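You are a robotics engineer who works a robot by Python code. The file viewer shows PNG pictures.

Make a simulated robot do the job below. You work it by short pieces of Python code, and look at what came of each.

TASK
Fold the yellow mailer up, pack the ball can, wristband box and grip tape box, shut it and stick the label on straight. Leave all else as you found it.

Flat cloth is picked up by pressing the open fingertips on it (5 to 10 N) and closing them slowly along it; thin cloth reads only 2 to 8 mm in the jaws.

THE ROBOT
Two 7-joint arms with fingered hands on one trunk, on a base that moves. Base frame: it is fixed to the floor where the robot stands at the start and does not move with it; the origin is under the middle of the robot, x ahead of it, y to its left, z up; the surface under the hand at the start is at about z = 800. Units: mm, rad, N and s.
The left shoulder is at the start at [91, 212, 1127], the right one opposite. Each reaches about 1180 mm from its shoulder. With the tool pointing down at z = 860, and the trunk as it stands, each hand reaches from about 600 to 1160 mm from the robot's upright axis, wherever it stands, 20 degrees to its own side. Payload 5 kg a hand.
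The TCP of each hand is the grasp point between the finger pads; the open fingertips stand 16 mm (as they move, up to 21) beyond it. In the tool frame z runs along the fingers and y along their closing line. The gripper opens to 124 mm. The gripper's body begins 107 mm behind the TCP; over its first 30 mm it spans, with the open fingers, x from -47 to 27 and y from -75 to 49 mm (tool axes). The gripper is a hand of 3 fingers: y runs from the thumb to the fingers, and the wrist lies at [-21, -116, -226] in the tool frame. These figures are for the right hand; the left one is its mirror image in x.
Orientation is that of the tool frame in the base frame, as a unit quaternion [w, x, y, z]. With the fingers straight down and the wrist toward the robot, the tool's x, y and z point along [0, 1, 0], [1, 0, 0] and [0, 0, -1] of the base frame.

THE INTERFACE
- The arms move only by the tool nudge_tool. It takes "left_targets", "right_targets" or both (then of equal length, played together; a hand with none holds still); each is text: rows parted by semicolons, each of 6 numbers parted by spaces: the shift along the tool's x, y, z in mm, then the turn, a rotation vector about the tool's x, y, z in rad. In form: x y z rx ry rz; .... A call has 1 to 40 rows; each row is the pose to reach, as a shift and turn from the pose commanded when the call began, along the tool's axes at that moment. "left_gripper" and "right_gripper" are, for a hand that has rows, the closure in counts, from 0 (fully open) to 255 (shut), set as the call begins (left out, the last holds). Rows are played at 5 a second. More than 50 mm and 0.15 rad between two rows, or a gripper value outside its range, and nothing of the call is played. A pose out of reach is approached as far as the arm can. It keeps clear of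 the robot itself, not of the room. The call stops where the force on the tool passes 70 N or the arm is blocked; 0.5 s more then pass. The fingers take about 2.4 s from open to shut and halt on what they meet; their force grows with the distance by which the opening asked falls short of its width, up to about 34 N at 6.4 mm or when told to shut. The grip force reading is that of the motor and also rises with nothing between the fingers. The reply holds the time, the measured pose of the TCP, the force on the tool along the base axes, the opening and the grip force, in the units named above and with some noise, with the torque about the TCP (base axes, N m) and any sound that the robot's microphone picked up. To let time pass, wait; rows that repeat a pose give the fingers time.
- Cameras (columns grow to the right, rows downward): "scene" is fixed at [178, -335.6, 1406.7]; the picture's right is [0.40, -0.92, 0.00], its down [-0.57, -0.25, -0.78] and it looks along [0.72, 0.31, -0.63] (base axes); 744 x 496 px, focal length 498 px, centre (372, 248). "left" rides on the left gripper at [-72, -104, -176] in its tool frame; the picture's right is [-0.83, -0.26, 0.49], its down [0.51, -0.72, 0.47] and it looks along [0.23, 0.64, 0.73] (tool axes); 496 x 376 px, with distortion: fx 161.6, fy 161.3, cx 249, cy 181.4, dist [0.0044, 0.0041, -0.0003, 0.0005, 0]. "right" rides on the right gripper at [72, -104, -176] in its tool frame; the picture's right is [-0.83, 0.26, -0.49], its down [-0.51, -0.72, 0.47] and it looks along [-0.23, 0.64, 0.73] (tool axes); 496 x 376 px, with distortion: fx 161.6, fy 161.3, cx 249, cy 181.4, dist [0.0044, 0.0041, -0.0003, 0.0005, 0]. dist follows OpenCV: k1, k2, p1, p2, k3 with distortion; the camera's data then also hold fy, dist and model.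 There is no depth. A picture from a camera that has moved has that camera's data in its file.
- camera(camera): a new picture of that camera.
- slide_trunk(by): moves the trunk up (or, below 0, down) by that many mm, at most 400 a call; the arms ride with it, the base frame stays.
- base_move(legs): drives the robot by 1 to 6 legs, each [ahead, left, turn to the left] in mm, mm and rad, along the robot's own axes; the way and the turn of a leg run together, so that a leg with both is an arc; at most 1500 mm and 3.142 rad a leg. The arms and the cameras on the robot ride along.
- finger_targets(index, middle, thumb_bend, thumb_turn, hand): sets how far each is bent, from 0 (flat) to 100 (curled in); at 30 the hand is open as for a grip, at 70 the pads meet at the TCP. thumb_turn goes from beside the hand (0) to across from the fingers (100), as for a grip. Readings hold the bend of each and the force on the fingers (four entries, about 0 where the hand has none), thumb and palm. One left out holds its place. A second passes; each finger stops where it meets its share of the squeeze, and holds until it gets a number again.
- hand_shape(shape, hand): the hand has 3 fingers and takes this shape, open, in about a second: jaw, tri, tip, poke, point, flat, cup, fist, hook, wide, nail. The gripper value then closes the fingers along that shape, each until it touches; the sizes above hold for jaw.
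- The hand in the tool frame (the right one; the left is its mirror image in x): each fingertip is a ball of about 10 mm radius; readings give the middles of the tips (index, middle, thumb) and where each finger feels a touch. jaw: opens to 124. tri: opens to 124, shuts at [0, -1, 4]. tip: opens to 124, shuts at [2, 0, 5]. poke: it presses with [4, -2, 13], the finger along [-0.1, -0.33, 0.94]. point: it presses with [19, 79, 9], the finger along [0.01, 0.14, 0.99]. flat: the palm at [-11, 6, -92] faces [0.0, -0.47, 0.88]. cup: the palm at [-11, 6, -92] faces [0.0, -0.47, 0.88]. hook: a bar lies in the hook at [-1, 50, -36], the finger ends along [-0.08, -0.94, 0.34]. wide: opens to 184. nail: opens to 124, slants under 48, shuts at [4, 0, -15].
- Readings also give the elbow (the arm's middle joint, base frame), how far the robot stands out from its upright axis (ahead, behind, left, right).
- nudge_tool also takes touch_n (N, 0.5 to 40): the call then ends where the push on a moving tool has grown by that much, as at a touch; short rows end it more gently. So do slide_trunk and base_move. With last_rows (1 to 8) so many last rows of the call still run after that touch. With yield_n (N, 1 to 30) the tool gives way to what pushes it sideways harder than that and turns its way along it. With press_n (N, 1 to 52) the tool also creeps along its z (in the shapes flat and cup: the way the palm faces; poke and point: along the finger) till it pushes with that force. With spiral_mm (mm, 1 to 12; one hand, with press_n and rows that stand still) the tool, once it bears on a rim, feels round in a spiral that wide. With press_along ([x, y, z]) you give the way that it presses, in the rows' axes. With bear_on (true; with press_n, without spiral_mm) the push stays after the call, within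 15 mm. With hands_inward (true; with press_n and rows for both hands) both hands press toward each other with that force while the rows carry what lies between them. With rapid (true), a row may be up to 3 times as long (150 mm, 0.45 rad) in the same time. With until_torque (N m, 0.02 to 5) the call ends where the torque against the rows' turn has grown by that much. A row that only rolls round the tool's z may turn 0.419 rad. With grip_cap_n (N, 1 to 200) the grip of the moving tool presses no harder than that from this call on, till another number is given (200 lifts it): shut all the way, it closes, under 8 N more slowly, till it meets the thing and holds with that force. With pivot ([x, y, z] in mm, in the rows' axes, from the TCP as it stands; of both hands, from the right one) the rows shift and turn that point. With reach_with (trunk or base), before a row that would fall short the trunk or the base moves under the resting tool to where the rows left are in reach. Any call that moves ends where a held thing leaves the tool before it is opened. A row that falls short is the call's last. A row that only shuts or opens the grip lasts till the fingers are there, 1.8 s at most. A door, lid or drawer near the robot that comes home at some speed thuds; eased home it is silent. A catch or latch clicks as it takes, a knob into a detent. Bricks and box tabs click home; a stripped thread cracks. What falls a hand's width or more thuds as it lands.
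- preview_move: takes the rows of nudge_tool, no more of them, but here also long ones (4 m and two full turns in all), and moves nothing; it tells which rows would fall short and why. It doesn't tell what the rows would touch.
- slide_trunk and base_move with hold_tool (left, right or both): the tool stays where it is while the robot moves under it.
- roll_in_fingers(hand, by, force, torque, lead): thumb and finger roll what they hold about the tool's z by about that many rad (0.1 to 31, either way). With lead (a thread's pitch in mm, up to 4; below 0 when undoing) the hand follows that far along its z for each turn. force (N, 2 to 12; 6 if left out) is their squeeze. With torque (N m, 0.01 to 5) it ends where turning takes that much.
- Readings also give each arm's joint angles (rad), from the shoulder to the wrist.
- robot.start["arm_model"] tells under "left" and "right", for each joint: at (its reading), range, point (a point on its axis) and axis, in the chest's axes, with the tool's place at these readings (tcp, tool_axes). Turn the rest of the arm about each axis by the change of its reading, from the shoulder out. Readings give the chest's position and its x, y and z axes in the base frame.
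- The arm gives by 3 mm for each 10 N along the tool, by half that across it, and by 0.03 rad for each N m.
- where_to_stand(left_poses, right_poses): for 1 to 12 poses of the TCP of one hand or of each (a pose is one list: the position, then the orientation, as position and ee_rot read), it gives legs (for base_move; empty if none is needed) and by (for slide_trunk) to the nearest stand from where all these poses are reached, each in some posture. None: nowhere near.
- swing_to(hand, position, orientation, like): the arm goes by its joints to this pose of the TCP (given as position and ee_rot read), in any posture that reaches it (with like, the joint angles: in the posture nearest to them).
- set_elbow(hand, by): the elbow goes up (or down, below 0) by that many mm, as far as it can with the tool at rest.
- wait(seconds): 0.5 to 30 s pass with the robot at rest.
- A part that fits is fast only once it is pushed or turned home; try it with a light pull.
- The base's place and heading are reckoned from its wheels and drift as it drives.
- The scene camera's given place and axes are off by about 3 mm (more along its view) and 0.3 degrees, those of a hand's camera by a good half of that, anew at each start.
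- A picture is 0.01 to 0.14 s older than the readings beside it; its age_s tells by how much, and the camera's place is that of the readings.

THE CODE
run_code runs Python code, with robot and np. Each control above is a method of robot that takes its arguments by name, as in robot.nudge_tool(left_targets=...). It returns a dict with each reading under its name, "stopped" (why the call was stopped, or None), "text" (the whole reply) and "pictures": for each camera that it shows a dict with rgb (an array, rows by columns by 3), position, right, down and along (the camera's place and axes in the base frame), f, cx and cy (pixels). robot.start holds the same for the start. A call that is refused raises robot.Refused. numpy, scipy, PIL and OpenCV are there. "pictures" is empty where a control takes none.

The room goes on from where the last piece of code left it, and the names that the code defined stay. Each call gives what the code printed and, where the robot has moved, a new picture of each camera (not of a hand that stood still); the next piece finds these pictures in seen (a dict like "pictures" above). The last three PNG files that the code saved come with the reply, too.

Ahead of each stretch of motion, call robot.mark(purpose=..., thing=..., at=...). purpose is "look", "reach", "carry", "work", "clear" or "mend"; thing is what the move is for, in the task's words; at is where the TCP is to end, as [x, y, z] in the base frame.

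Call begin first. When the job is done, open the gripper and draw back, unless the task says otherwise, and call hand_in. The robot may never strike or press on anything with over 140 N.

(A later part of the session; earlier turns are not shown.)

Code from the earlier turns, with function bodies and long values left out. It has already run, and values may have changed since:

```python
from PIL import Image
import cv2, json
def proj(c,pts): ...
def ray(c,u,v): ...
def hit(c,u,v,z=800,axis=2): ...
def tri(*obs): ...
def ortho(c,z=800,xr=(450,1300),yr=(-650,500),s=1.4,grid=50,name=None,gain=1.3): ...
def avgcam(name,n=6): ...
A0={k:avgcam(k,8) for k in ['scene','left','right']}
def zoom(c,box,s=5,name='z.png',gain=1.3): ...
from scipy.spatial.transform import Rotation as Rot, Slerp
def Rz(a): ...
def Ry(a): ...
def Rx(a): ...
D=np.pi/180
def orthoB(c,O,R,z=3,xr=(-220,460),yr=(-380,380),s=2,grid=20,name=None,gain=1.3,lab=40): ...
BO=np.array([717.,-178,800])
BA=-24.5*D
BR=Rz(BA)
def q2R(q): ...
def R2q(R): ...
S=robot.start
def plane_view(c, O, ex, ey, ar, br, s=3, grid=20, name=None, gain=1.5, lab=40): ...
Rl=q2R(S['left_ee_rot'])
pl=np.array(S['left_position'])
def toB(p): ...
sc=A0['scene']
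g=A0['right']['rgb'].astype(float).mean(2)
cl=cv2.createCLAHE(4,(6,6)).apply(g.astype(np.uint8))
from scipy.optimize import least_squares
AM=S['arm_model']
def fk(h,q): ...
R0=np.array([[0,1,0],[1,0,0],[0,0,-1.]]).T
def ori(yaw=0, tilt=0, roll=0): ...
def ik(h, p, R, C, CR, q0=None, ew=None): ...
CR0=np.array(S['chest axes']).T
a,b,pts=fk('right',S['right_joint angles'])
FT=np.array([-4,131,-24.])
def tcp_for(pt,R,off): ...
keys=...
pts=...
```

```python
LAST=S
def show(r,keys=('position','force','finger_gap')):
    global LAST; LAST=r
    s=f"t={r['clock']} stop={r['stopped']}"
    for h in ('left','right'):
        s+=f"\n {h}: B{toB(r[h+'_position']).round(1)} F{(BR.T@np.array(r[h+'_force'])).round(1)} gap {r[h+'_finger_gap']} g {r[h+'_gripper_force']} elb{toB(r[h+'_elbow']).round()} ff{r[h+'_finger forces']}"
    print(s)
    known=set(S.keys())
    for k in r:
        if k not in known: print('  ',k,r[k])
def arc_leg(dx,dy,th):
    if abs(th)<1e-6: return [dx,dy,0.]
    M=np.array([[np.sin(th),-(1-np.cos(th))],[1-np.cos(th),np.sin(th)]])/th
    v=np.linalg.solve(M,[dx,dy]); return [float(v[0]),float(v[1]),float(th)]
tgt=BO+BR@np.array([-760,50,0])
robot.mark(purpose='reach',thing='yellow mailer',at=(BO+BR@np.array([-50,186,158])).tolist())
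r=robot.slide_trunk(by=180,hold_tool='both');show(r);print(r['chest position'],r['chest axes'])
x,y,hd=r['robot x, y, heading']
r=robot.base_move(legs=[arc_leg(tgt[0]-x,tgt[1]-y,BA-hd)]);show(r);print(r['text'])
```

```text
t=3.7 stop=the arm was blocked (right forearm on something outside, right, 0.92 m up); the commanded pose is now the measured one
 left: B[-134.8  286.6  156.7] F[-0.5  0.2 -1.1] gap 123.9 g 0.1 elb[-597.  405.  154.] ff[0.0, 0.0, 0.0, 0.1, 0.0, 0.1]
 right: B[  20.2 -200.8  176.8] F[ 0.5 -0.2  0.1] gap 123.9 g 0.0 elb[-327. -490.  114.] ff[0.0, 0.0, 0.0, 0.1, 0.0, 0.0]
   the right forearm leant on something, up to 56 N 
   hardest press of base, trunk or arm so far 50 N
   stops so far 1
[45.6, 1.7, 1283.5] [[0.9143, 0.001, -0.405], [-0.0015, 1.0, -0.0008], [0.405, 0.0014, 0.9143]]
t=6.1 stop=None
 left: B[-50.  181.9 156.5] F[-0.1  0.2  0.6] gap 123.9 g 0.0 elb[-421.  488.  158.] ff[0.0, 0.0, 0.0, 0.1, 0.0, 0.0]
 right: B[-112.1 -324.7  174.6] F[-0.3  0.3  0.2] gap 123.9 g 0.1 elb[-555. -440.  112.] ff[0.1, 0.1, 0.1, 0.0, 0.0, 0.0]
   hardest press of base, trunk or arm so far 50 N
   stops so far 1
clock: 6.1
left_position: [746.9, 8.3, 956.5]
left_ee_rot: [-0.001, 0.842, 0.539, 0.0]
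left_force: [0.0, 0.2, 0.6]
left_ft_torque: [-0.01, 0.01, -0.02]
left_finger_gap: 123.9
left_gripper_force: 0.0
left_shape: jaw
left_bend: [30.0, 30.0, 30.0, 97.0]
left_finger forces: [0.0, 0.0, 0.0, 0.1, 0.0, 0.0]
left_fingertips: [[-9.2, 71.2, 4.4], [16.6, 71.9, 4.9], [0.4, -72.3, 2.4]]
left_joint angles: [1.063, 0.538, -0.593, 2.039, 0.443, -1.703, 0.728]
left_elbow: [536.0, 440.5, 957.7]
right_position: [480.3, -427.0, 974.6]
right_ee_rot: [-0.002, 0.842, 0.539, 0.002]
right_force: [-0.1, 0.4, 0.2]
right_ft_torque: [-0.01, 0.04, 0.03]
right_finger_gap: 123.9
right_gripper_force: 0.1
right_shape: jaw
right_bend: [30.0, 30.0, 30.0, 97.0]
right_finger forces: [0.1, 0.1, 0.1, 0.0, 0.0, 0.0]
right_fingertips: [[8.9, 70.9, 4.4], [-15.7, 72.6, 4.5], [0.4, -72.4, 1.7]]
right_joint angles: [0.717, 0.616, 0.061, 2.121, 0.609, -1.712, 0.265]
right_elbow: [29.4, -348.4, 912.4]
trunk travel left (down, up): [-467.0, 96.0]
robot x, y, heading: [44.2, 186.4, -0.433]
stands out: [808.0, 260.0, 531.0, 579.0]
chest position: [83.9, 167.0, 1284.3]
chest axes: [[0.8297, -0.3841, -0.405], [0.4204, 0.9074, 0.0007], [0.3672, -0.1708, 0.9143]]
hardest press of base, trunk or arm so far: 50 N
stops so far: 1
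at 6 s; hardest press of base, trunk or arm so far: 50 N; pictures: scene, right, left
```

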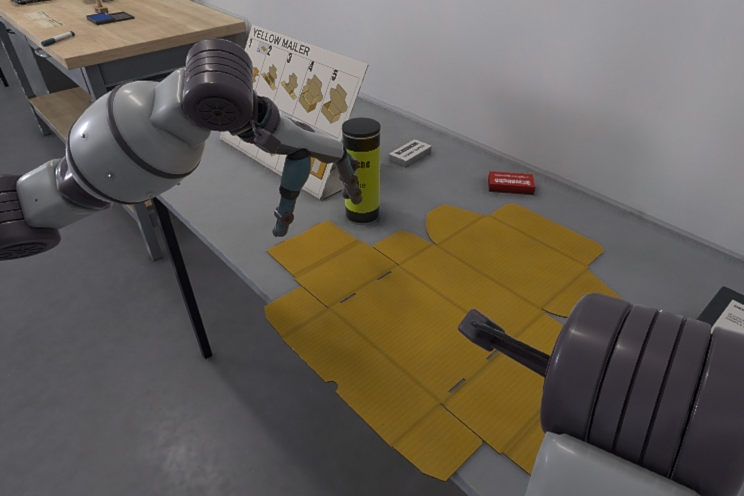

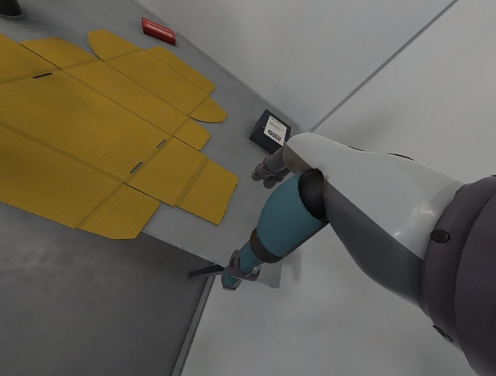

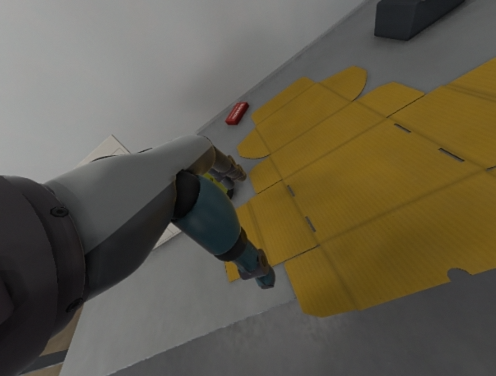

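```python
A1={k:avgcam(k,4) for k in ['scene','left','right']}
orthoB(A1['left'],BO,BR,z=2,name='o_left.png',gain=1.45)
orthoB(A1['right'],BO,BR,z=2,xr=(-220,660),yr=(-640,200),s=1.7,name='o_right.png',gain=1.45)
c=A1['right']
print('floor/wall line',toB(hit(c,181,370,0)),toB(hit(c,214,280,0)))
print('corner edge on x=600', [ (lambda p,d:(toB(p)+BR.T@d*((600-toB(p)[0])/(BR.T@d)[0])).round())(*ray(c,u,v)) for u,v in ((330,113),(456,1))])
zoom(c,(200,70,340,200),9,'z1.png',1.6)
```

```text
floor/wall line [-450.82412919 -612.74544662 -800.        ] [ -71.02617382 -617.4247335  -800.        ]
corner edge on x=600 [array([ 600., -584.,  132.]), array([ 600., -590.,  528.])]
at 6 s; hardest press of base, trunk or arm so far: 50 N; pictures: o_left.png, o_right.png, z1.png
```

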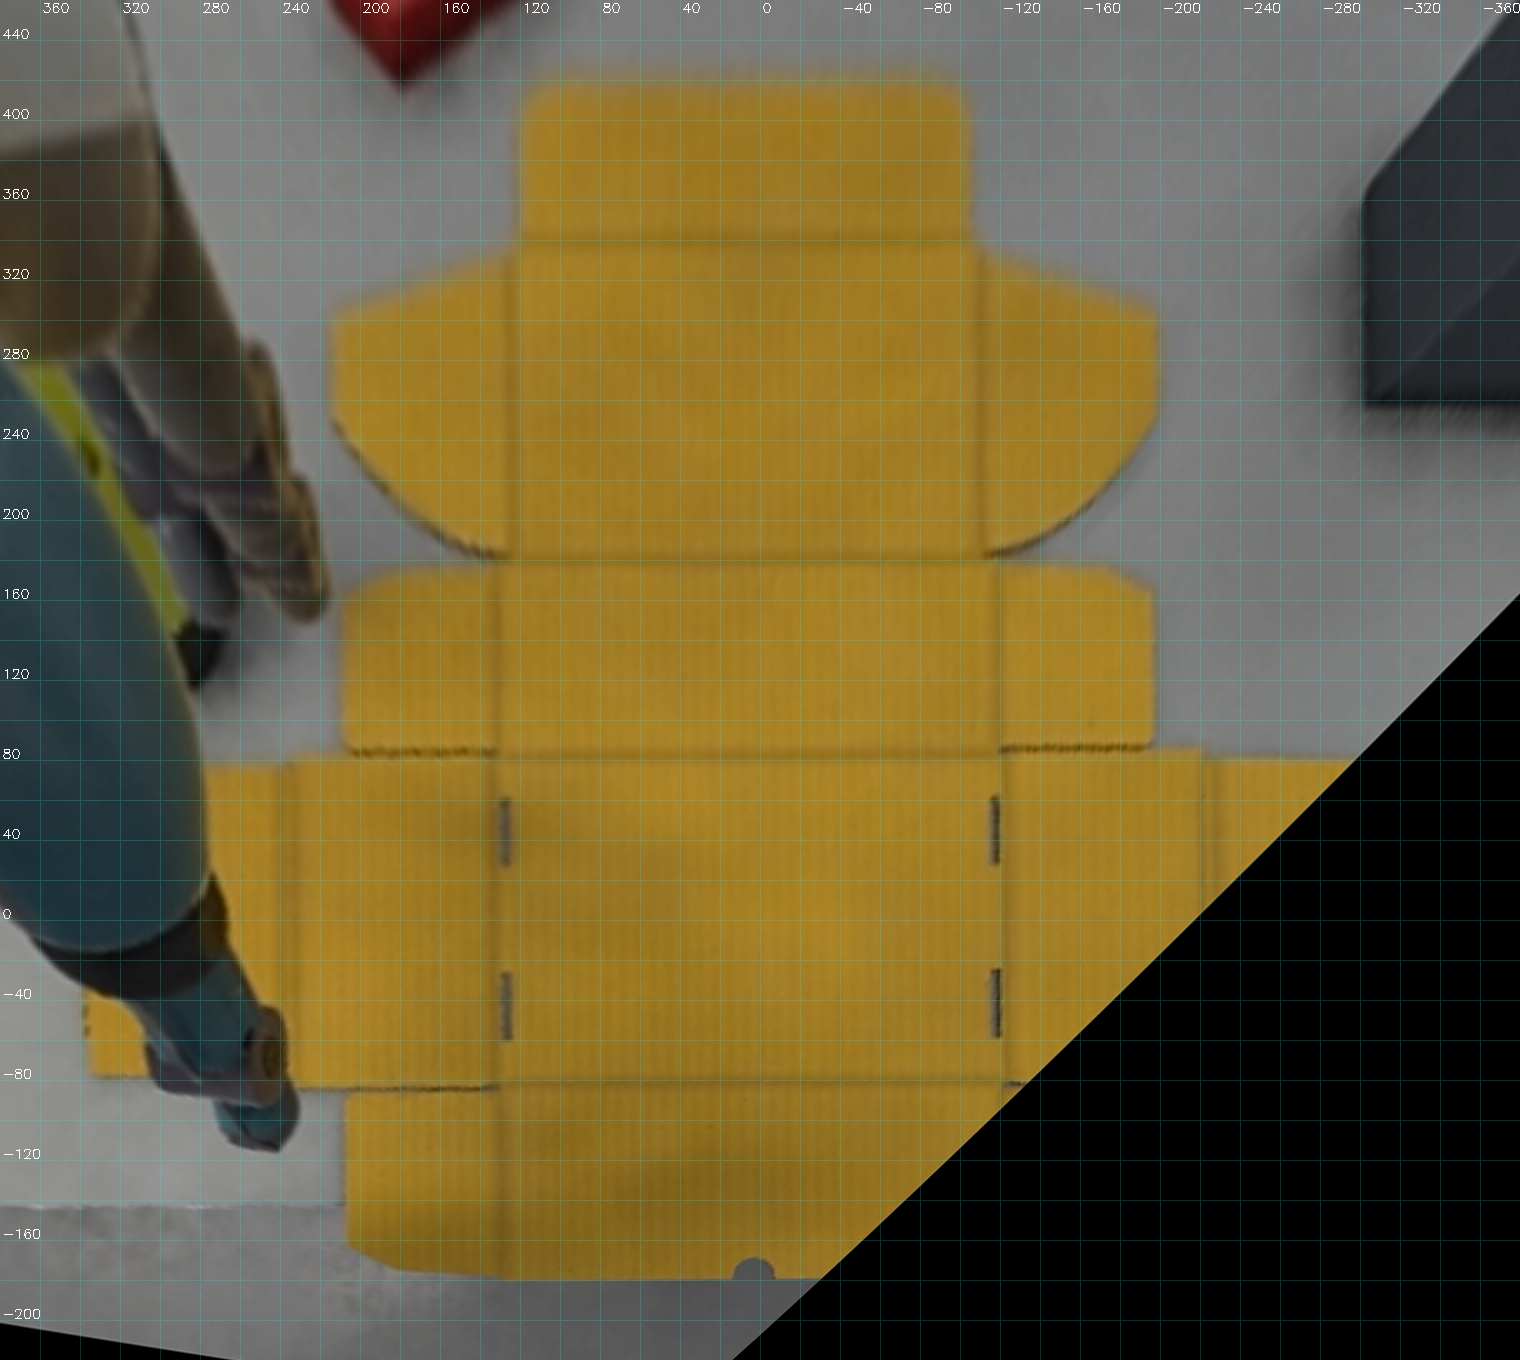

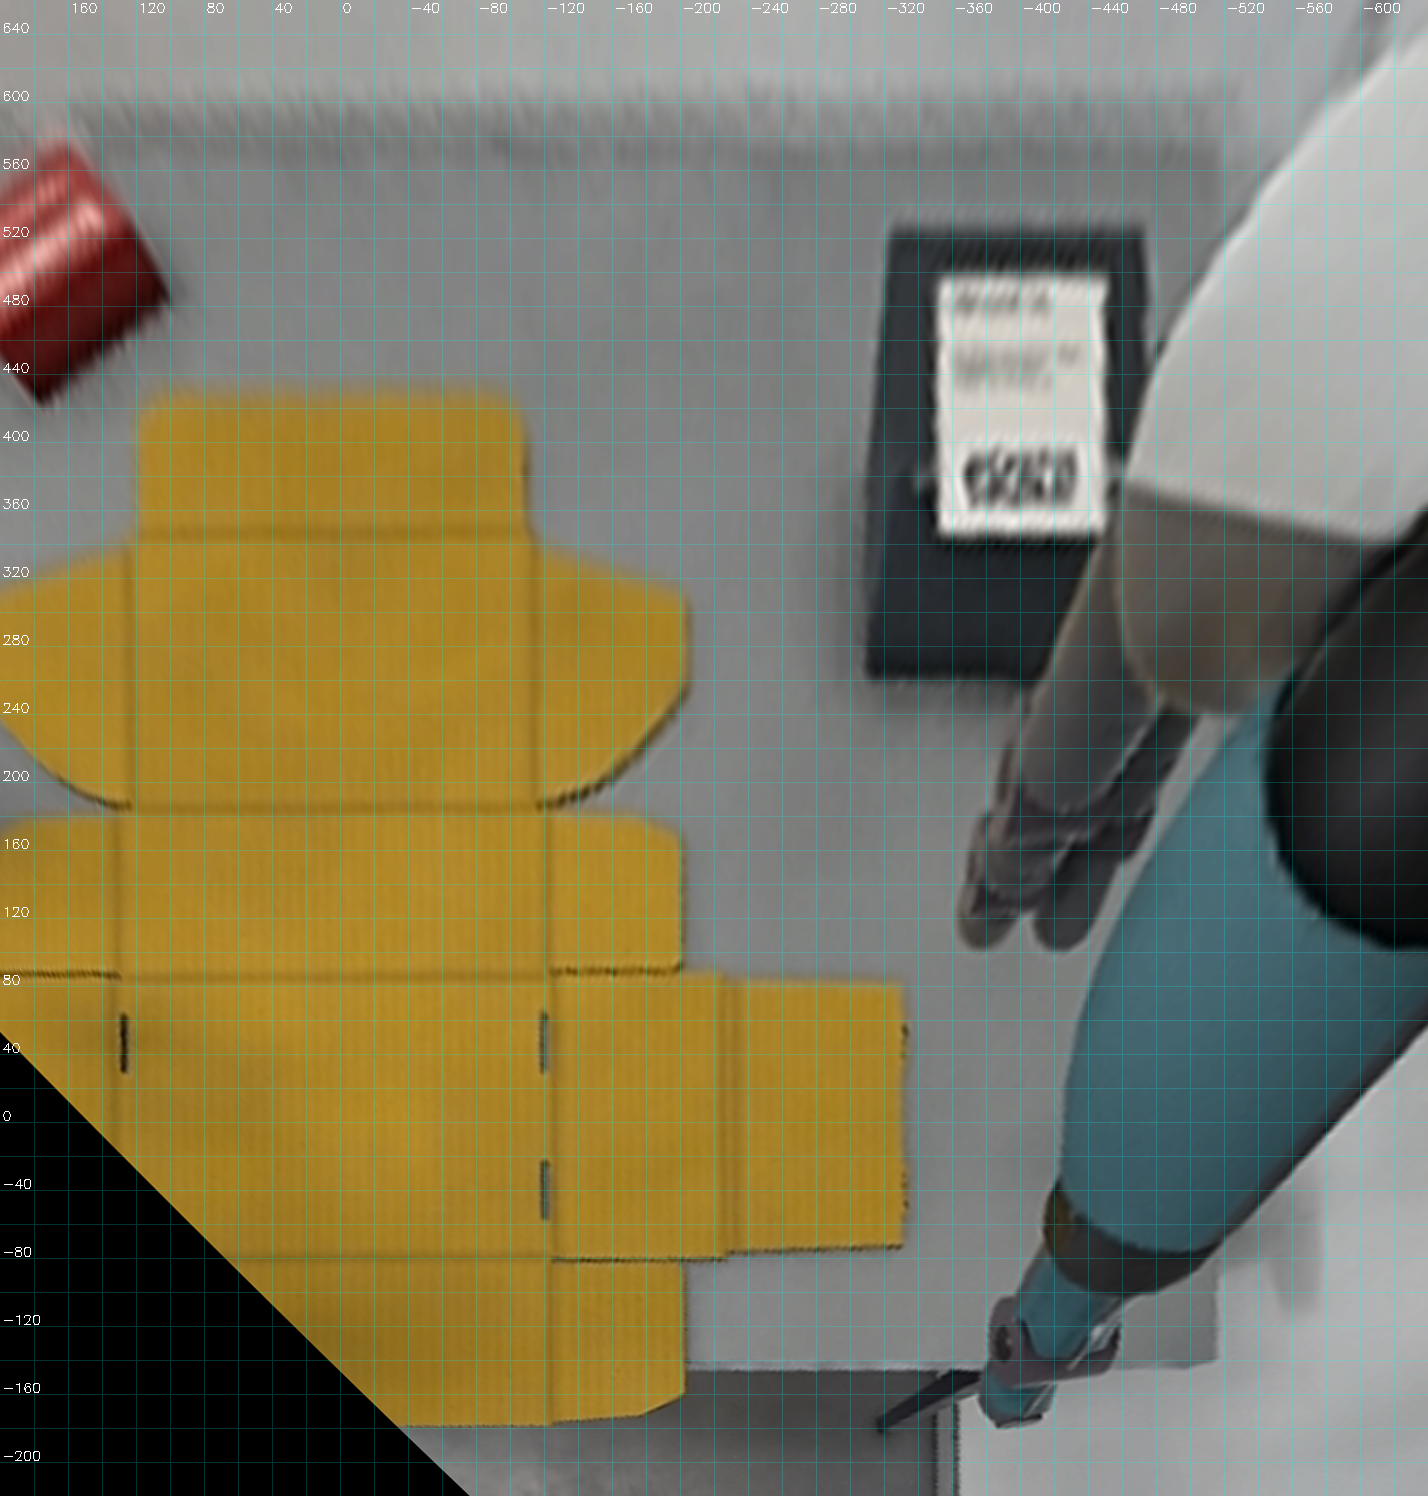

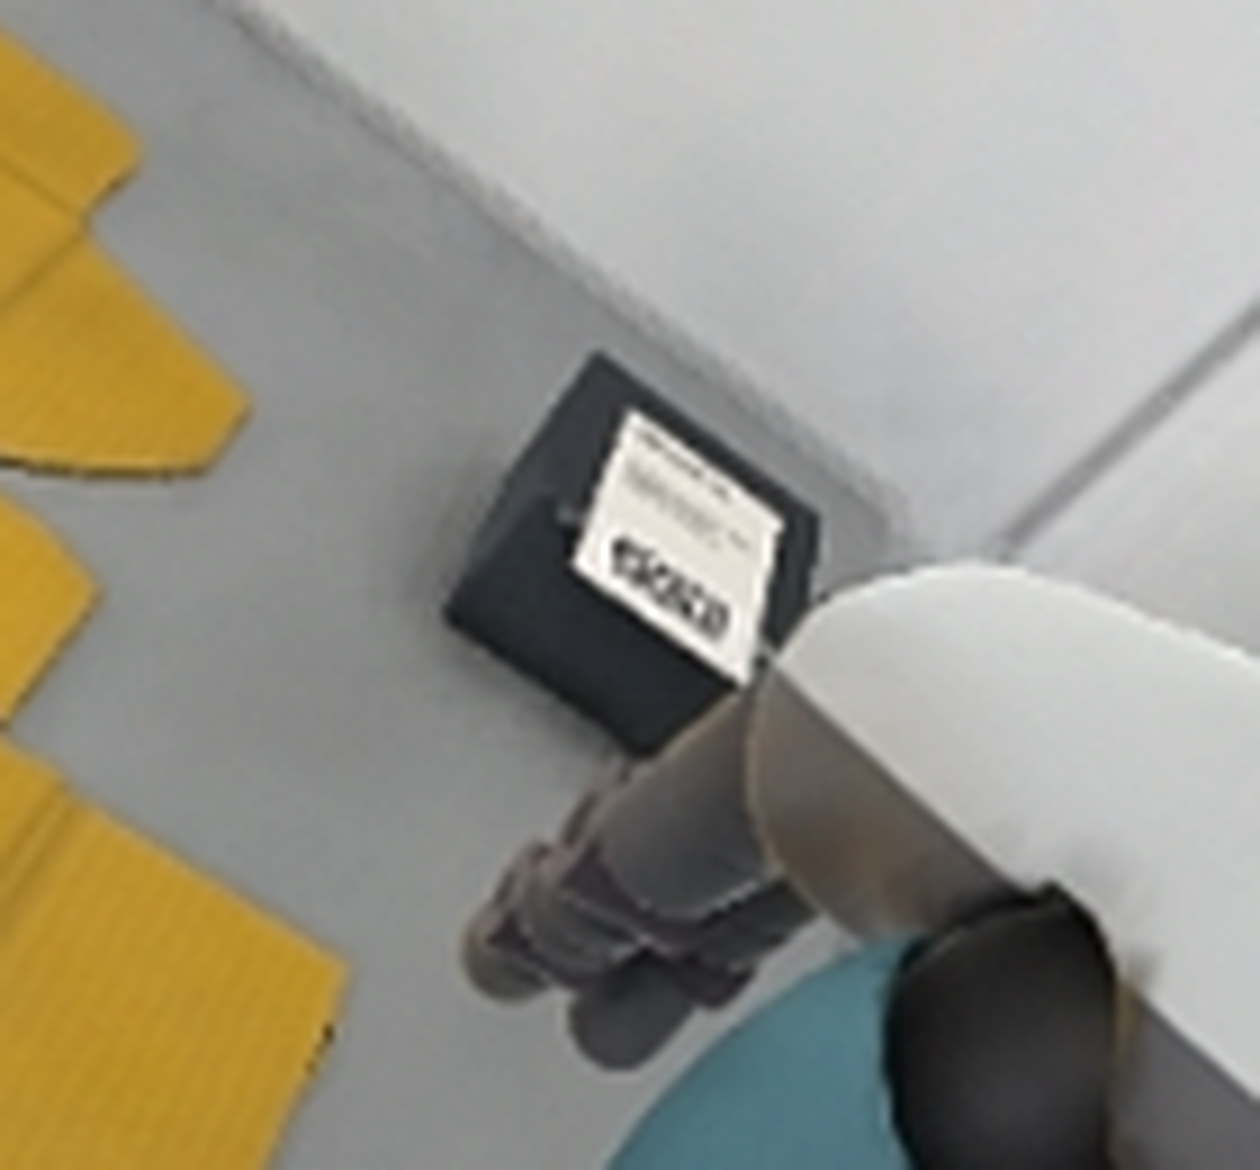

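```python
BO=BO+BR@np.array([1.0,4.5,0])
def toW(p): return BO+BR@np.array(p,float)
def camB(c):
    d=dict(c);d['position']=toB(c['position'])
    for k in ('right','down','along'): d[k]=BR.T@np.array(c[k])
    return d
# scene camera correction from blank features (scene ortho readings in the first box frame -> true blank coords)
BOo=np.array([717.,-178,800])
obs=[((43,116.2),(43.5,122.5)),((-43,116.2),(-43.5,122.5)),((44.5,-126.5),(43.5,-122.5)),((-42,-126.8),(-43.5,-122.5)),((-179,119.5),(-180,126)),((-178,-131),(-180,-126)),((-78,320),(-78,330)),((75,321),(76,330)),((179.5,112),(180,118)),((338,0),(340,5)),((299,200),(301,208))]
s0=A0['scene'];uv=np.array([proj(s0,BOo+BR@np.array([a[0],a[1],3])) for a,b in obs]);P3=np.array([toW([b[0],b[1],2]) for a,b in obs])
def adj(c,v):
    d=dict(c);R=Rot.from_rotvec(v[:3]).as_matrix();d['position']=np.array(c['position'])+v[3:]
    for k in ('right','down','along'): d[k]=R@np.array(c[k])
    return d
s=least_squares(lambda v:np.concatenate([(proj(adj(s0,v),P3)-uv).ravel()/0.5,v[:3]/0.006,v[3:]/5]),np.zeros(6),x_scale=[.01]*3+[5]*3);SV=s.x
print(SV,(proj(adj(s0,SV),P3)-uv).round(1).tolist())
def cam(name,n=3):
    c=avgcam(name,n)
    return camB(adj(c,SV) if name=='scene' else c)
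CMD={}
def meas(h,r=None):
    r=r or LAST; return toB(r[h+'_position']),BR.T@q2R(r[h+'_ee_rot'])
def sync(r=None,hs=('left','right')):
    for h in hs: CMD[h]=meas(h,r)
sync()
def path(h,wps,off=(0,0,0),step=40,rstep=0.12,smooth=0):
    # wps: list of (point,R); point is the place of the tool-fixed offset 'off'
    off=np.array(off,float);p0,Ra=CMD[h];pts=[p0+Ra@off];Rs=[Ra]
    for p,R in wps: pts.append(np.array(p,float));Rs.append(Rs[-1] if R is None else R)
    dense=[]
    for i in range(len(pts)-1):
        rv=Rot.from_matrix(Rs[i+1]@Rs[i].T).as_rotvec()
        for t in np.linspace(0,1,31)[(0 if i==0 else 1):]:
            R=Rot.from_rotvec(rv*t).as_matrix()@Rs[i];dense.append((pts[i]+(pts[i+1]-pts[i])*t-R@off,R))
    cost=[0]
    for (a,A),(b,B) in zip(dense[:-1],dense[1:]):
        cost.append(cost[-1]+1e-9+max(np.linalg.norm(b-a)/step,np.linalg.norm((b+B@off)-(a+A@off))/step,Rot.from_matrix(B@A.T).magnitude()/rstep))
    return dense,np.array(cost)
def sample(pc,n):
    dense,cost=pc;T=np.linspace(0,cost[-1],n+1)[1:]
    P_=np.array([d[0] for d in dense]);sl=Slerp(cost,Rot.from_matrix(np.array([d[1] for d in dense])))
    return [(np.array([np.interp(t,cost,P_[:,k]) for k in range(3)]),sl(min(t,cost[-1])).as_matrix()) for t in T]
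def rows(h,poses):
    p0,Ra=CMD[h]
    return '; '.join(' '.join(f'{v:.2f}' for v in Ra.T@(p-p0))+' '+' '.join(f'{v:.4f}' for v in Rot.from_matrix(Ra.T@R).as_rotvec()) for p,R in poses)
def go(L=None,R=None,n=None,pre=False,quiet=False,hold=0,**kw):
    ps={h:v for h,v in (('left',L),('right',R)) if v is not None}
    if n is None: n=max(1,max(int(np.ceil(v[1][-1]-1e-3)) for v in ps.values()))
    sm={h:sample(v,n) for h,v in ps.items()}
    for h in sm: sm[h]+= [sm[h][-1]]*hold
    a={h+'_targets':rows(h,sm[h]) for h in sm}
    if pre:
        r=robot.preview_move(**a);print(n,r['text']);return r
    r=robot.nudge_tool(**a,**kw)
    if r['stopped'] or 'press_n' in kw or 'yield_n' in kw or 'touch_n' in kw: sync(r,list(sm))
    else:
        for h in sm: CMD[h]=sm[h][-1]
    show(r)
    for h in sm:
        e=np.linalg.norm(meas(h,r)[0]-sm[h][-1][0])
        if e>3: print('  off by',h,(meas(h,r)[0]-sm[h][-1][0]).round(1))
    return r
r=go(R=path('right',[((120,-230,30),ori(75))],off=FT),pre=True);print({k:v for k,v in r.items() if k!='text'})
```

```text
[ 4.92532611e-03 -1.41898721e-03 -4.11724718e-04  2.42713724e-01
  5.09407373e+00  1.14693074e+00] [[0.2, -0.0], [0.1, 0.1], [0.1, 0.2], [-0.1, 0.1], [0.3, -0.0], [-0.3, -0.3], [-0.2, -0.2], [-0.1, 0.1], [-0.0, 0.2], [0.3, -0.2], [-0.3, -0.1]]
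11 every row is in reach
right fingertips at the last pose, as now bent (base frame): [[684.0, -471.0, 803.0], [704.0, -486.0, 802.0], [600.0, -587.0, 805.0]]
{'stopped': None, 'every row is in reach': '', 'right fingertips at the last pose, as now bent (base frame)': [[684.0, -471.0, 803.0], [704.0, -486.0, 802.0], [600.0, -587.0, 805.0]], 'pictures': {}}
at 6 s; hardest press of base, trunk or arm so far: 50 N; pictures: scene
```

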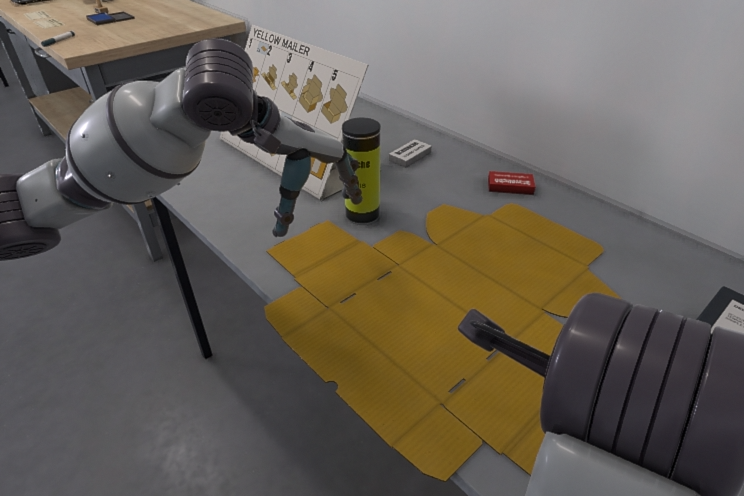

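```python
robot.mark(purpose='reach',thing='yellow mailer',at=toW([100,-360,40]).tolist())
r=robot.base_move(legs=[[65,0,0]],hold_tool='left');show(r)
if not r['stopped']:
    r=robot.hand_shape(shape='flat',hand='right');r=robot.hand_shape(shape='flat',hand='left');show(r)
sync(r)
print(r['left_fingertips'],r['right_fingertips'],r['right_bend'],r['robot x, y, heading'],r['stands out'])
```

```text
t=8.0 stop=None
 left: B[-49.7 177.2 157.4] F[-0.1 -0.9  0. ] gap 123.9 g 0.0 elb[-387.  500.  145.] ff[0.1, 0.0, 0.0, 0.1, 0.1, 0.0]
 right: B[ -49.2 -329.8  176.2] F[0.3 0.5 0.7] gap 123.9 g 0.1 elb[-488. -444.  115.] ff[0.0, 0.0, 0.1, 0.0, 0.0, 0.0]
   hardest press of base, trunk or arm so far 50 N
   stops so far 1
t=9.8 stop=None
 left: B[-49.4 177.  157.3] F[0.9 1.2 0.6] gap 0.0 g 0.1 elb[-387.  500.  145.] ff[0.0, 0.0, 0.1, 0.0, 0.0, 0.0]
 right: B[ -49.2 -329.8  176. ] F[-0.5 -0.4  0.4] gap 0.1 g 0.0 elb[-488. -444.  115.] ff[0.0, 0.1, 0.0, 0.1, 0.1, 0.0]
   hardest press of base, trunk or arm so far 50 N
   stops so far 1
[[-16.3, 115.7, -26.9], [15.6, 125.5, -19.0], [-58.6, 63.9, -55.1]] [[15.8, 116.4, -26.2], [-15.3, 130.9, -24.3], [52.6, 68.4, -57.9]] [1.0, 0.0, 32.0, 0.0] [100.4, 162.2, -0.435] [796.0, 260.0, 548.0, 578.0]
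at 10 s; hardest press of base, trunk or arm so far: 50 N; pictures: scene, right, left
```

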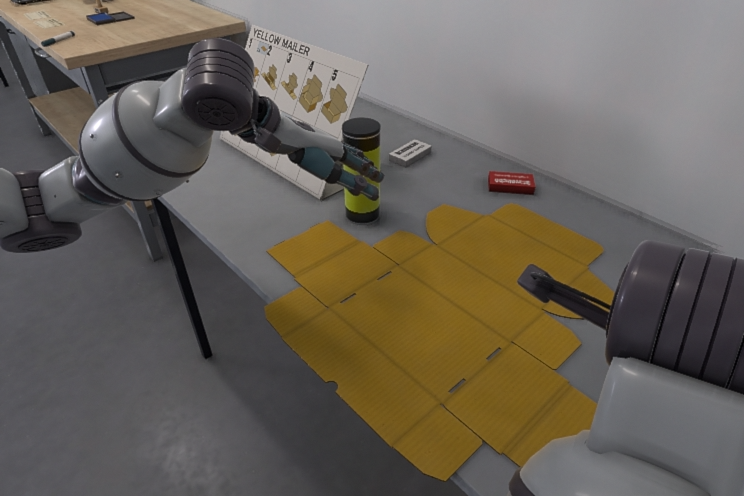

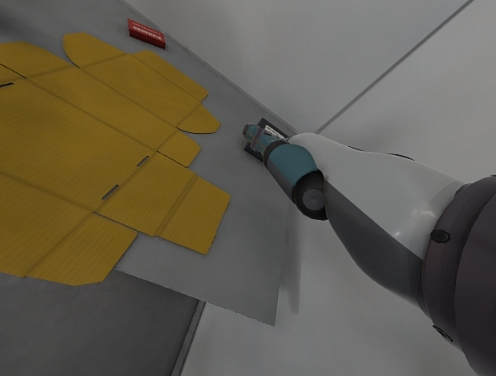

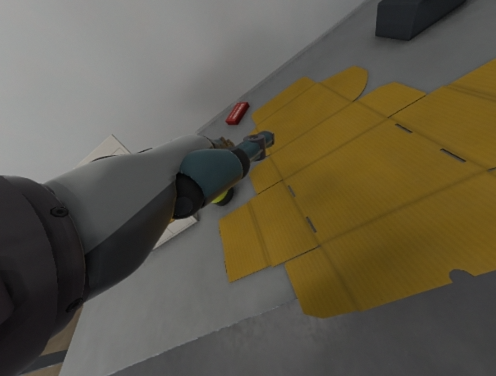

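```python
def T4(R=np.eye(3),t=(0,0,0)):
    M=np.eye(4);M[:3,:3]=R;M[:3,3]=t;return M
def hinge(p,ax,a):
    R=Rot.from_rotvec(np.array(ax,float)*a*D).as_matrix();p=np.array(p,float);return T4(R,p-R@p)
ST=dict(x=0,y=0,z=0,yaw=0,pitch=0,roll=0,front=0,back=0,lid=0,tuck=0,eFL=0,eFR=0,eBL=0,eBR=0,sL=0,sR=0,iL=0,iR=0,dL=0,dR=0)
def boxmodel(**kw):
    s=dict(ST);s.update(kw);out={}
    B=T4(Rz(s['yaw']*D)@Ry(s['pitch']*D)@Rx(s['roll']*D),(s['x'],s['y'],s['z']+2))
    def add(n,M,pl): out[n]=(np.c_[np.array(pl,float),np.zeros(len(pl)),np.ones(len(pl))]@M.T)[:,:3]
    add('base',B,[(-81,-127),(-81,127),(81,127),(81,-127)])
    F=B@hinge((-81,0,0),(0,1,0),s['front']);add('front',F,[(-81,-126),(-81,126),(-180,126),(-180,10),(-170,0),(-180,-10),(-180,-126)])
    K=B@hinge((81,0,0),(0,-1,0),s['back']);add('back',K,[(81,-126),(81,126),(180,126),(180,-126)])
    Lm=K@hinge((180,0,0),(0,-1,0),s['lid']);add('lid',Lm,[(180,-118),(180,118),(339,118),(339,-118)])
    Tk=Lm@hinge((339,0,0),(0,-1,0),s['tuck']);add('tuck',Tk,[(339,-112),(339,112),(404,112),(417,98),(417,-98),(404,-112)])
    for n,g in (('L',1),('R',-1)):
        m=lambda pl:[(a,b*g) for a,b in pl]
        add('eF'+n,F@hinge((0,126*g,0),(g,0,0),s['eF'+n]),m([(-84,126),(-85,203),(-162,203),(-174,178),(-178,126)]))
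        add('eB'+n,K@hinge((0,126*g,0),(g,0,0),s['eB'+n]),m([(84,126),(85,203),(162,203),(174,178),(178,126)]))
        Sm=B@hinge((0,127*g,0),(g,0,0),s['s'+n]);add('s'+n,Sm,m([(-83,127),(-83,228),(83,228),(83,127)]))
        I=Sm@hinge((0,228*g,0),(g,0,0),s['i'+n]/2)@hinge((0,235*g,0),(g,0,0),s['i'+n]/2);add('i'+n,I,m([(-79,235),(-76,330),(76,330),(79,235)]))
        add('d'+n,Lm@hinge((0,118*g,0),(g,0,0),s['d'+n]),m([(181,118),(186,143),(200,167),(220,188),(246,207),(301,207),(331,118)]))
        for k in (1,-1): add(f'slot{n}{k}',B,m([(26*k,120),(26*k,125),(60*k,125),(60*k,120)]))
    return out
def overlay(c,name,box=None,s=3,gain=1.5,pts=None,model=True,only=None,**kw):
    H,W=c['rgb'].shape[:2];box=box or (0,0,W,H)
    im=np.array(zoom(c,box,s,None,gain));o=im.copy()
    if model:
        for n,pl in boxmodel(**kw).items():
            if only and n not in only: continue
            q=np.concatenate([np.linspace(a,b,6) for a,b in zip(pl,np.roll(pl,-1,0))])
            if ((q-c['position'])@c['along']).min()<15: continue
            uv=(proj(c,q)-np.array(box[:2]))*s
            cv2.polylines(o,[np.round(np.clip(uv,-1e4,1e4)*8).astype(np.int32)],False,(0,80,255),1,cv2.LINE_AA,3)
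    if pts is not None:
        for p in pts:
            uv=(proj(c,np.array(p,float))-np.array(box[:2]))*s;cv2.circle(o,tuple(int(v) for v in uv),4,(255,0,0),1)
    o=cv2.addWeighted(im,0.25,o,0.75,0)
    Image.fromarray(o).save(name)
C={k:cam(k) for k in ('scene','left','right')}
overlay(C['left'],'a.png',(150,20,496,340),4);overlay(C['right'],'b.png',(0,0,346,320),4);overlay(C['scene'],'c.png',(200,100,744,496),2.6)
```

```text
at 10 s; hardest press of base, trunk or arm so far: 50 N; pictures: a.png, b.png, c.png
```

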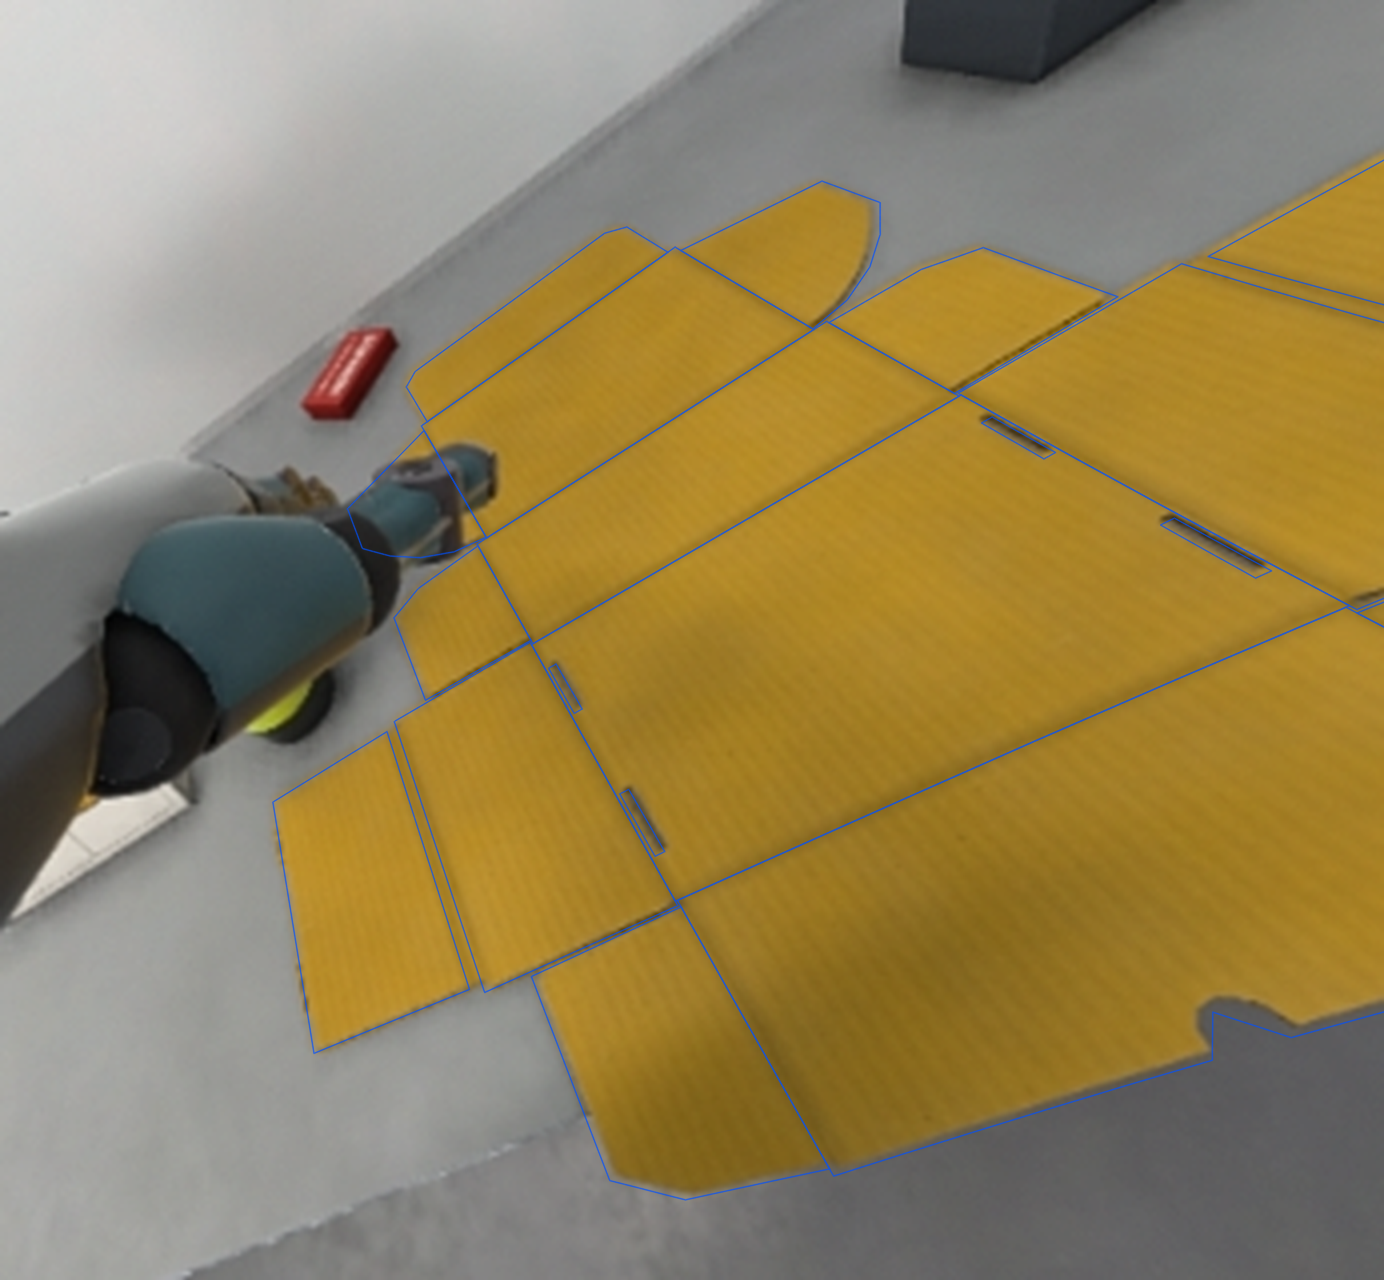

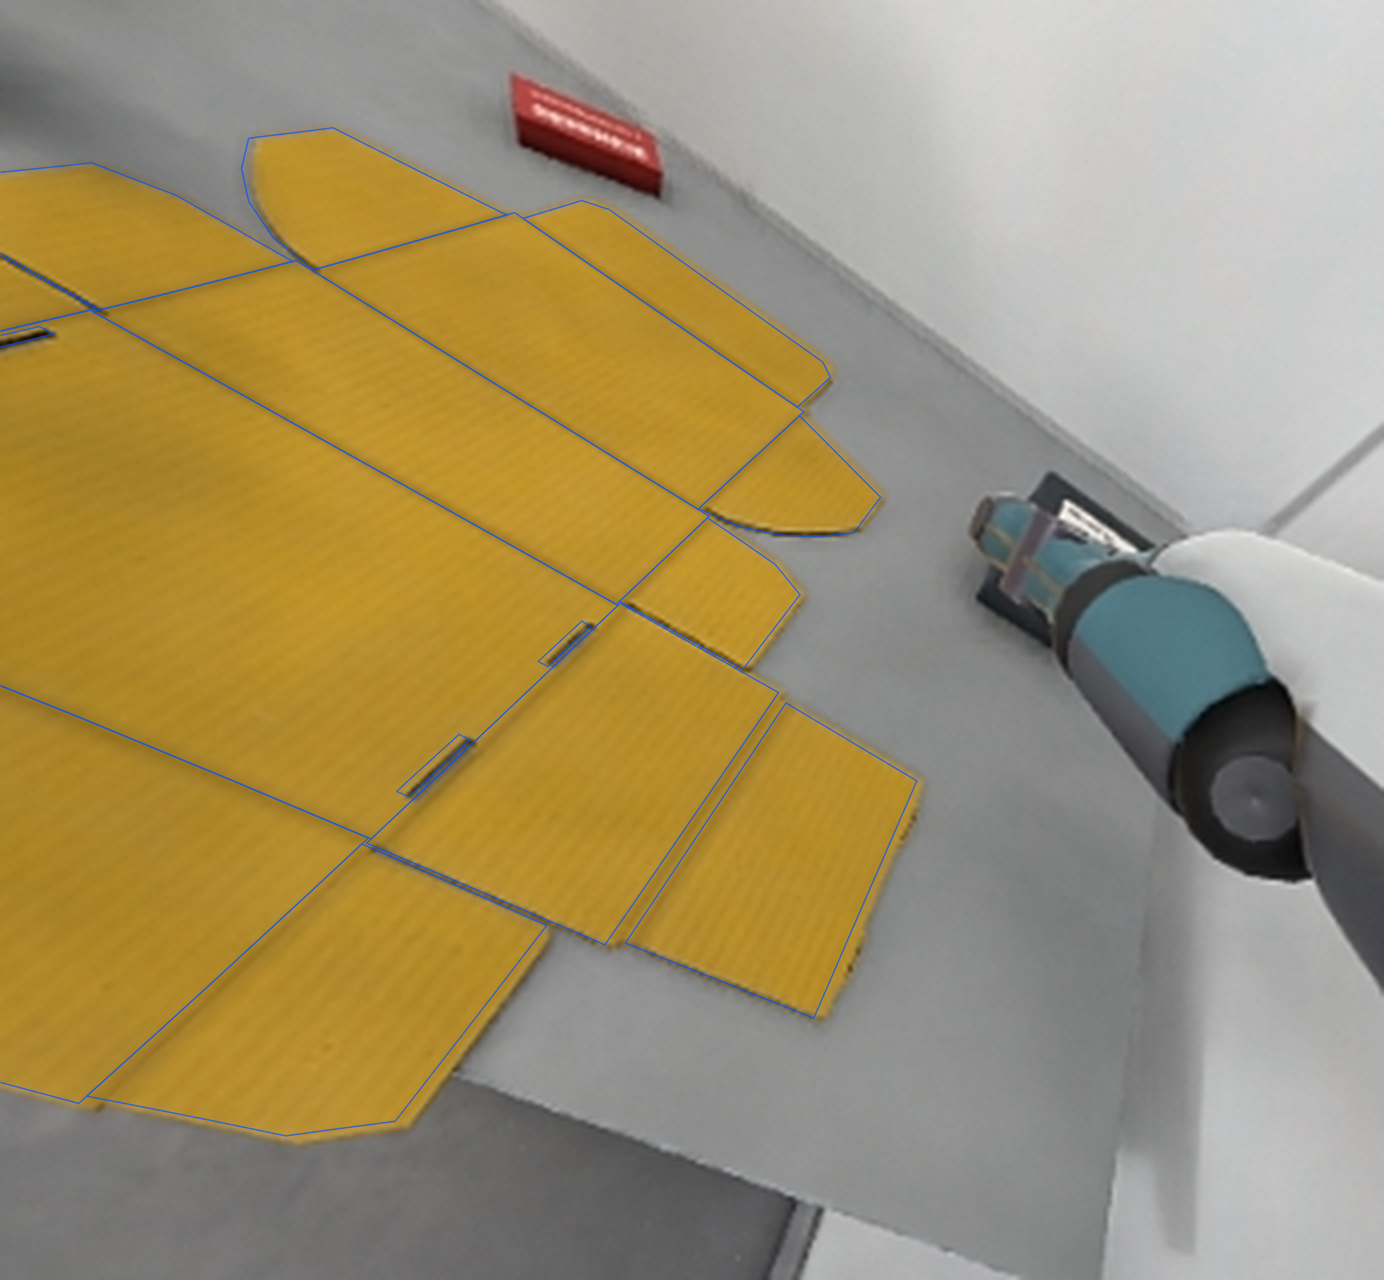

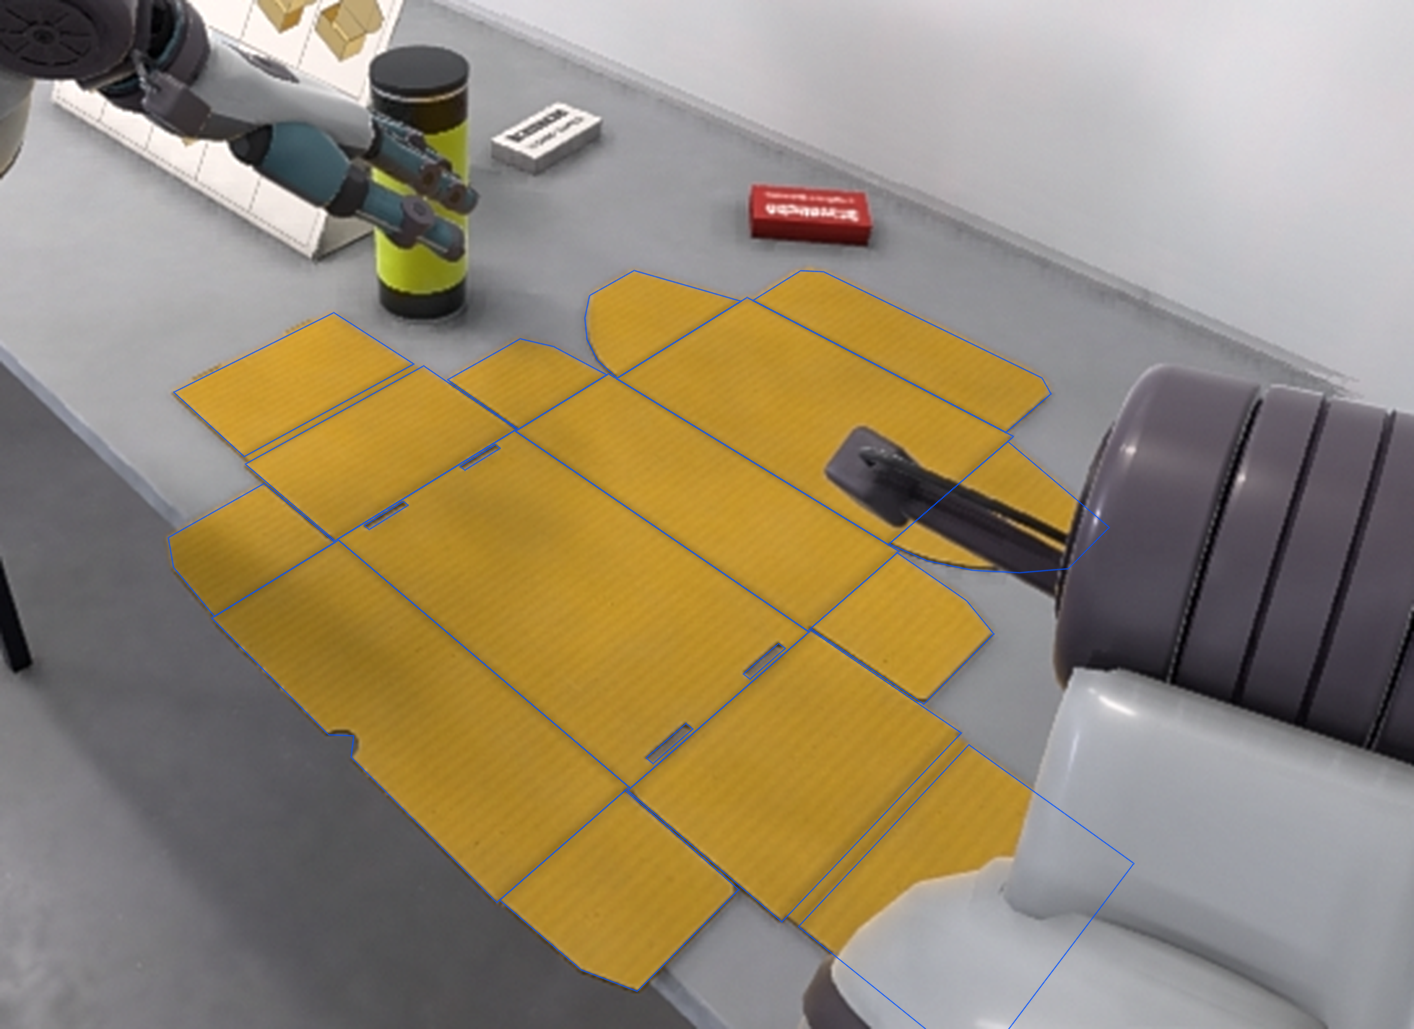

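```python
def bez(*P,n=12):
    P=[np.array(p,float) for p in P];out=[]
    for t in np.linspace(0,1,n+1)[1:]:
        Q=P
        while len(Q)>1: Q=[a*(1-t)+b*t for a,b in zip(Q[:-1],Q[1:])]
        out.append(Q[0])
    return out
def tip(h,off): return CMD[h][0]+CMD[h][1]@np.array(off,float)
def curve(h,off,ctrl,R=None,n=12,Ra=None,p0=None):
    p0=tip(h,off) if p0 is None else p0;Ra=CMD[h][1] if Ra is None else Ra;R=Ra if R is None else R
    pts=bez(p0,*ctrl,n=n);L=np.cumsum([np.linalg.norm(b-a) for a,b in zip([p0]+pts[:-1],pts)])+1e-9;L/=L[-1]
    rv=Rot.from_matrix(R@Ra.T).as_rotvec()
    return [(p,Rot.from_rotvec(rv*t).as_matrix()@Ra) for p,t in zip(pts,L)]
r=robot.camera(camera='left');print(r.get('left_fingertips'))
ML=np.array([15.6,125.5,-19.]);MR=np.array([-15.3,130.9,-24.3])
wl=curve('left',ML,[(-120,60,170),(-250,-45,60),(-215,-45,-22),(-163,-45,-22)],ori(-12,10),n=16)
wr=curve('right',MR,[(130,-260,150),(165,-240,70),(165,-228,18)],ori(78),n=16)
go(path('left',wl,ML),path('right',wr,MR),pre=True)
robot.mark(purpose='reach',thing='yellow mailer',at=toW(wl[-1][0]-wl[-1][1]@ML).tolist())
r=go(path('left',wl[:7],ML),path('right',wr[:7],MR));print(r['left_fingertips'],r['right_fingertips'],r['stands out'])
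if not r['stopped'] and toB(r['right_elbow'])[1]>-462:
    r=go(path('left',wl[7:],ML),path('right',wr[7:],MR));print(r['stands out'],r['left_joint angles'],r['right_joint angles'])
```

```text
None
12 left hand would fall short: row 6, 7 (row 6: joint 4 at its end (1 is at the shoulder); short by 10.0 mm and 0.0 rad; another posture of the arm reaches the last pose; with reach_with the robot looks for a place from which the rows are in reach)
left fingertips at the last pose, as now bent (base frame): [[525.0, -166.0, 784.0], [553.0, -147.0, 778.0], [456.0, -166.0, 802.0]]
right fingertips at the last pose, as now bent (base frame): [[742.0, -444.0, 819.0], [776.0, -451.0, 817.0], [684.0, -461.0, 851.0]]
t=11.7 stop=None
 left: B[-234.1   53.9   97.5] F[ 0.2  1.1 -0.3] gap 0.0 g 0.1 elb[-459.  454.   76.] ff[0.0, 0.0, 0.0, 0.1, 0.1, 0.1]
 right: B[   6.2 -335.3  118.1] F[-0.1  0.6 -0.7] gap 0.1 g 0.1 elb[-472. -459.  133.] ff[0.0, 0.0, 0.0, 0.0, 0.1, 0.0]
   left hand out of reach, approached as far as the arm can row 7 (row 7: joint 4 at its end (1 is at the shoulder); short by 12.0 mm and 0.017 rad)
   left joints allow a turn about the tool's z of [0.0, -0.175]
   right joints allow a turn about the tool's z of [2.618, -2.967]
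   hardest press of base, trunk or arm so far 50 N
   stops so far 1
  off by left [56.4 40.7 43.6]
  off by right [-19.7   3.9  20.4]
[[-15.3, 111.7, -21.7], [15.3, 130.9, -24.9], [-51.6, 68.6, -58.3]] [[15.8, 116.4, -26.2], [-15.3, 130.9, -24.3], [50.3, 68.3, -57.8]] [842.0, 260.0, 500.0, 589.0]
t=14.2 stop=None
 left: B[-227.     7.5  -19.3] F[-0.4 -0.1  0.1] gap 0.0 g 0.1 elb[-496.  460.   63.] ff[0.0, 0.1, 0.0, 0.0, 0.0, 0.0]
 right: B[ 100.2 -364.5   14.3] F[ 0.5  0.3 -0.4] gap 0.1 g 0.1 elb[-358. -427.  188.] ff[0.0, 0.0, 0.0, 0.0, 0.0, 0.0]
   left joints allow a turn about the tool's z of [5.411, -1.745]
   right joints allow a turn about the tool's z of [4.712, -1.745]
   hardest press of base, trunk or arm so far 50 N
   stops so far 1
  off by left [56.9 42.8 43.2]
  off by right [-22.6 -11.6  20.6]
[875.0, 260.0, 502.0, 616.0] [0.702, 0.504, -1.1, 2.302, -0.182, -1.532, 1.018] [1.098, 0.586, -0.225, 1.129, 1.22, -1.553, -1.227]
at 14 s; hardest press of base, trunk or arm so far: 50 N; pictures: scene, right, left
```

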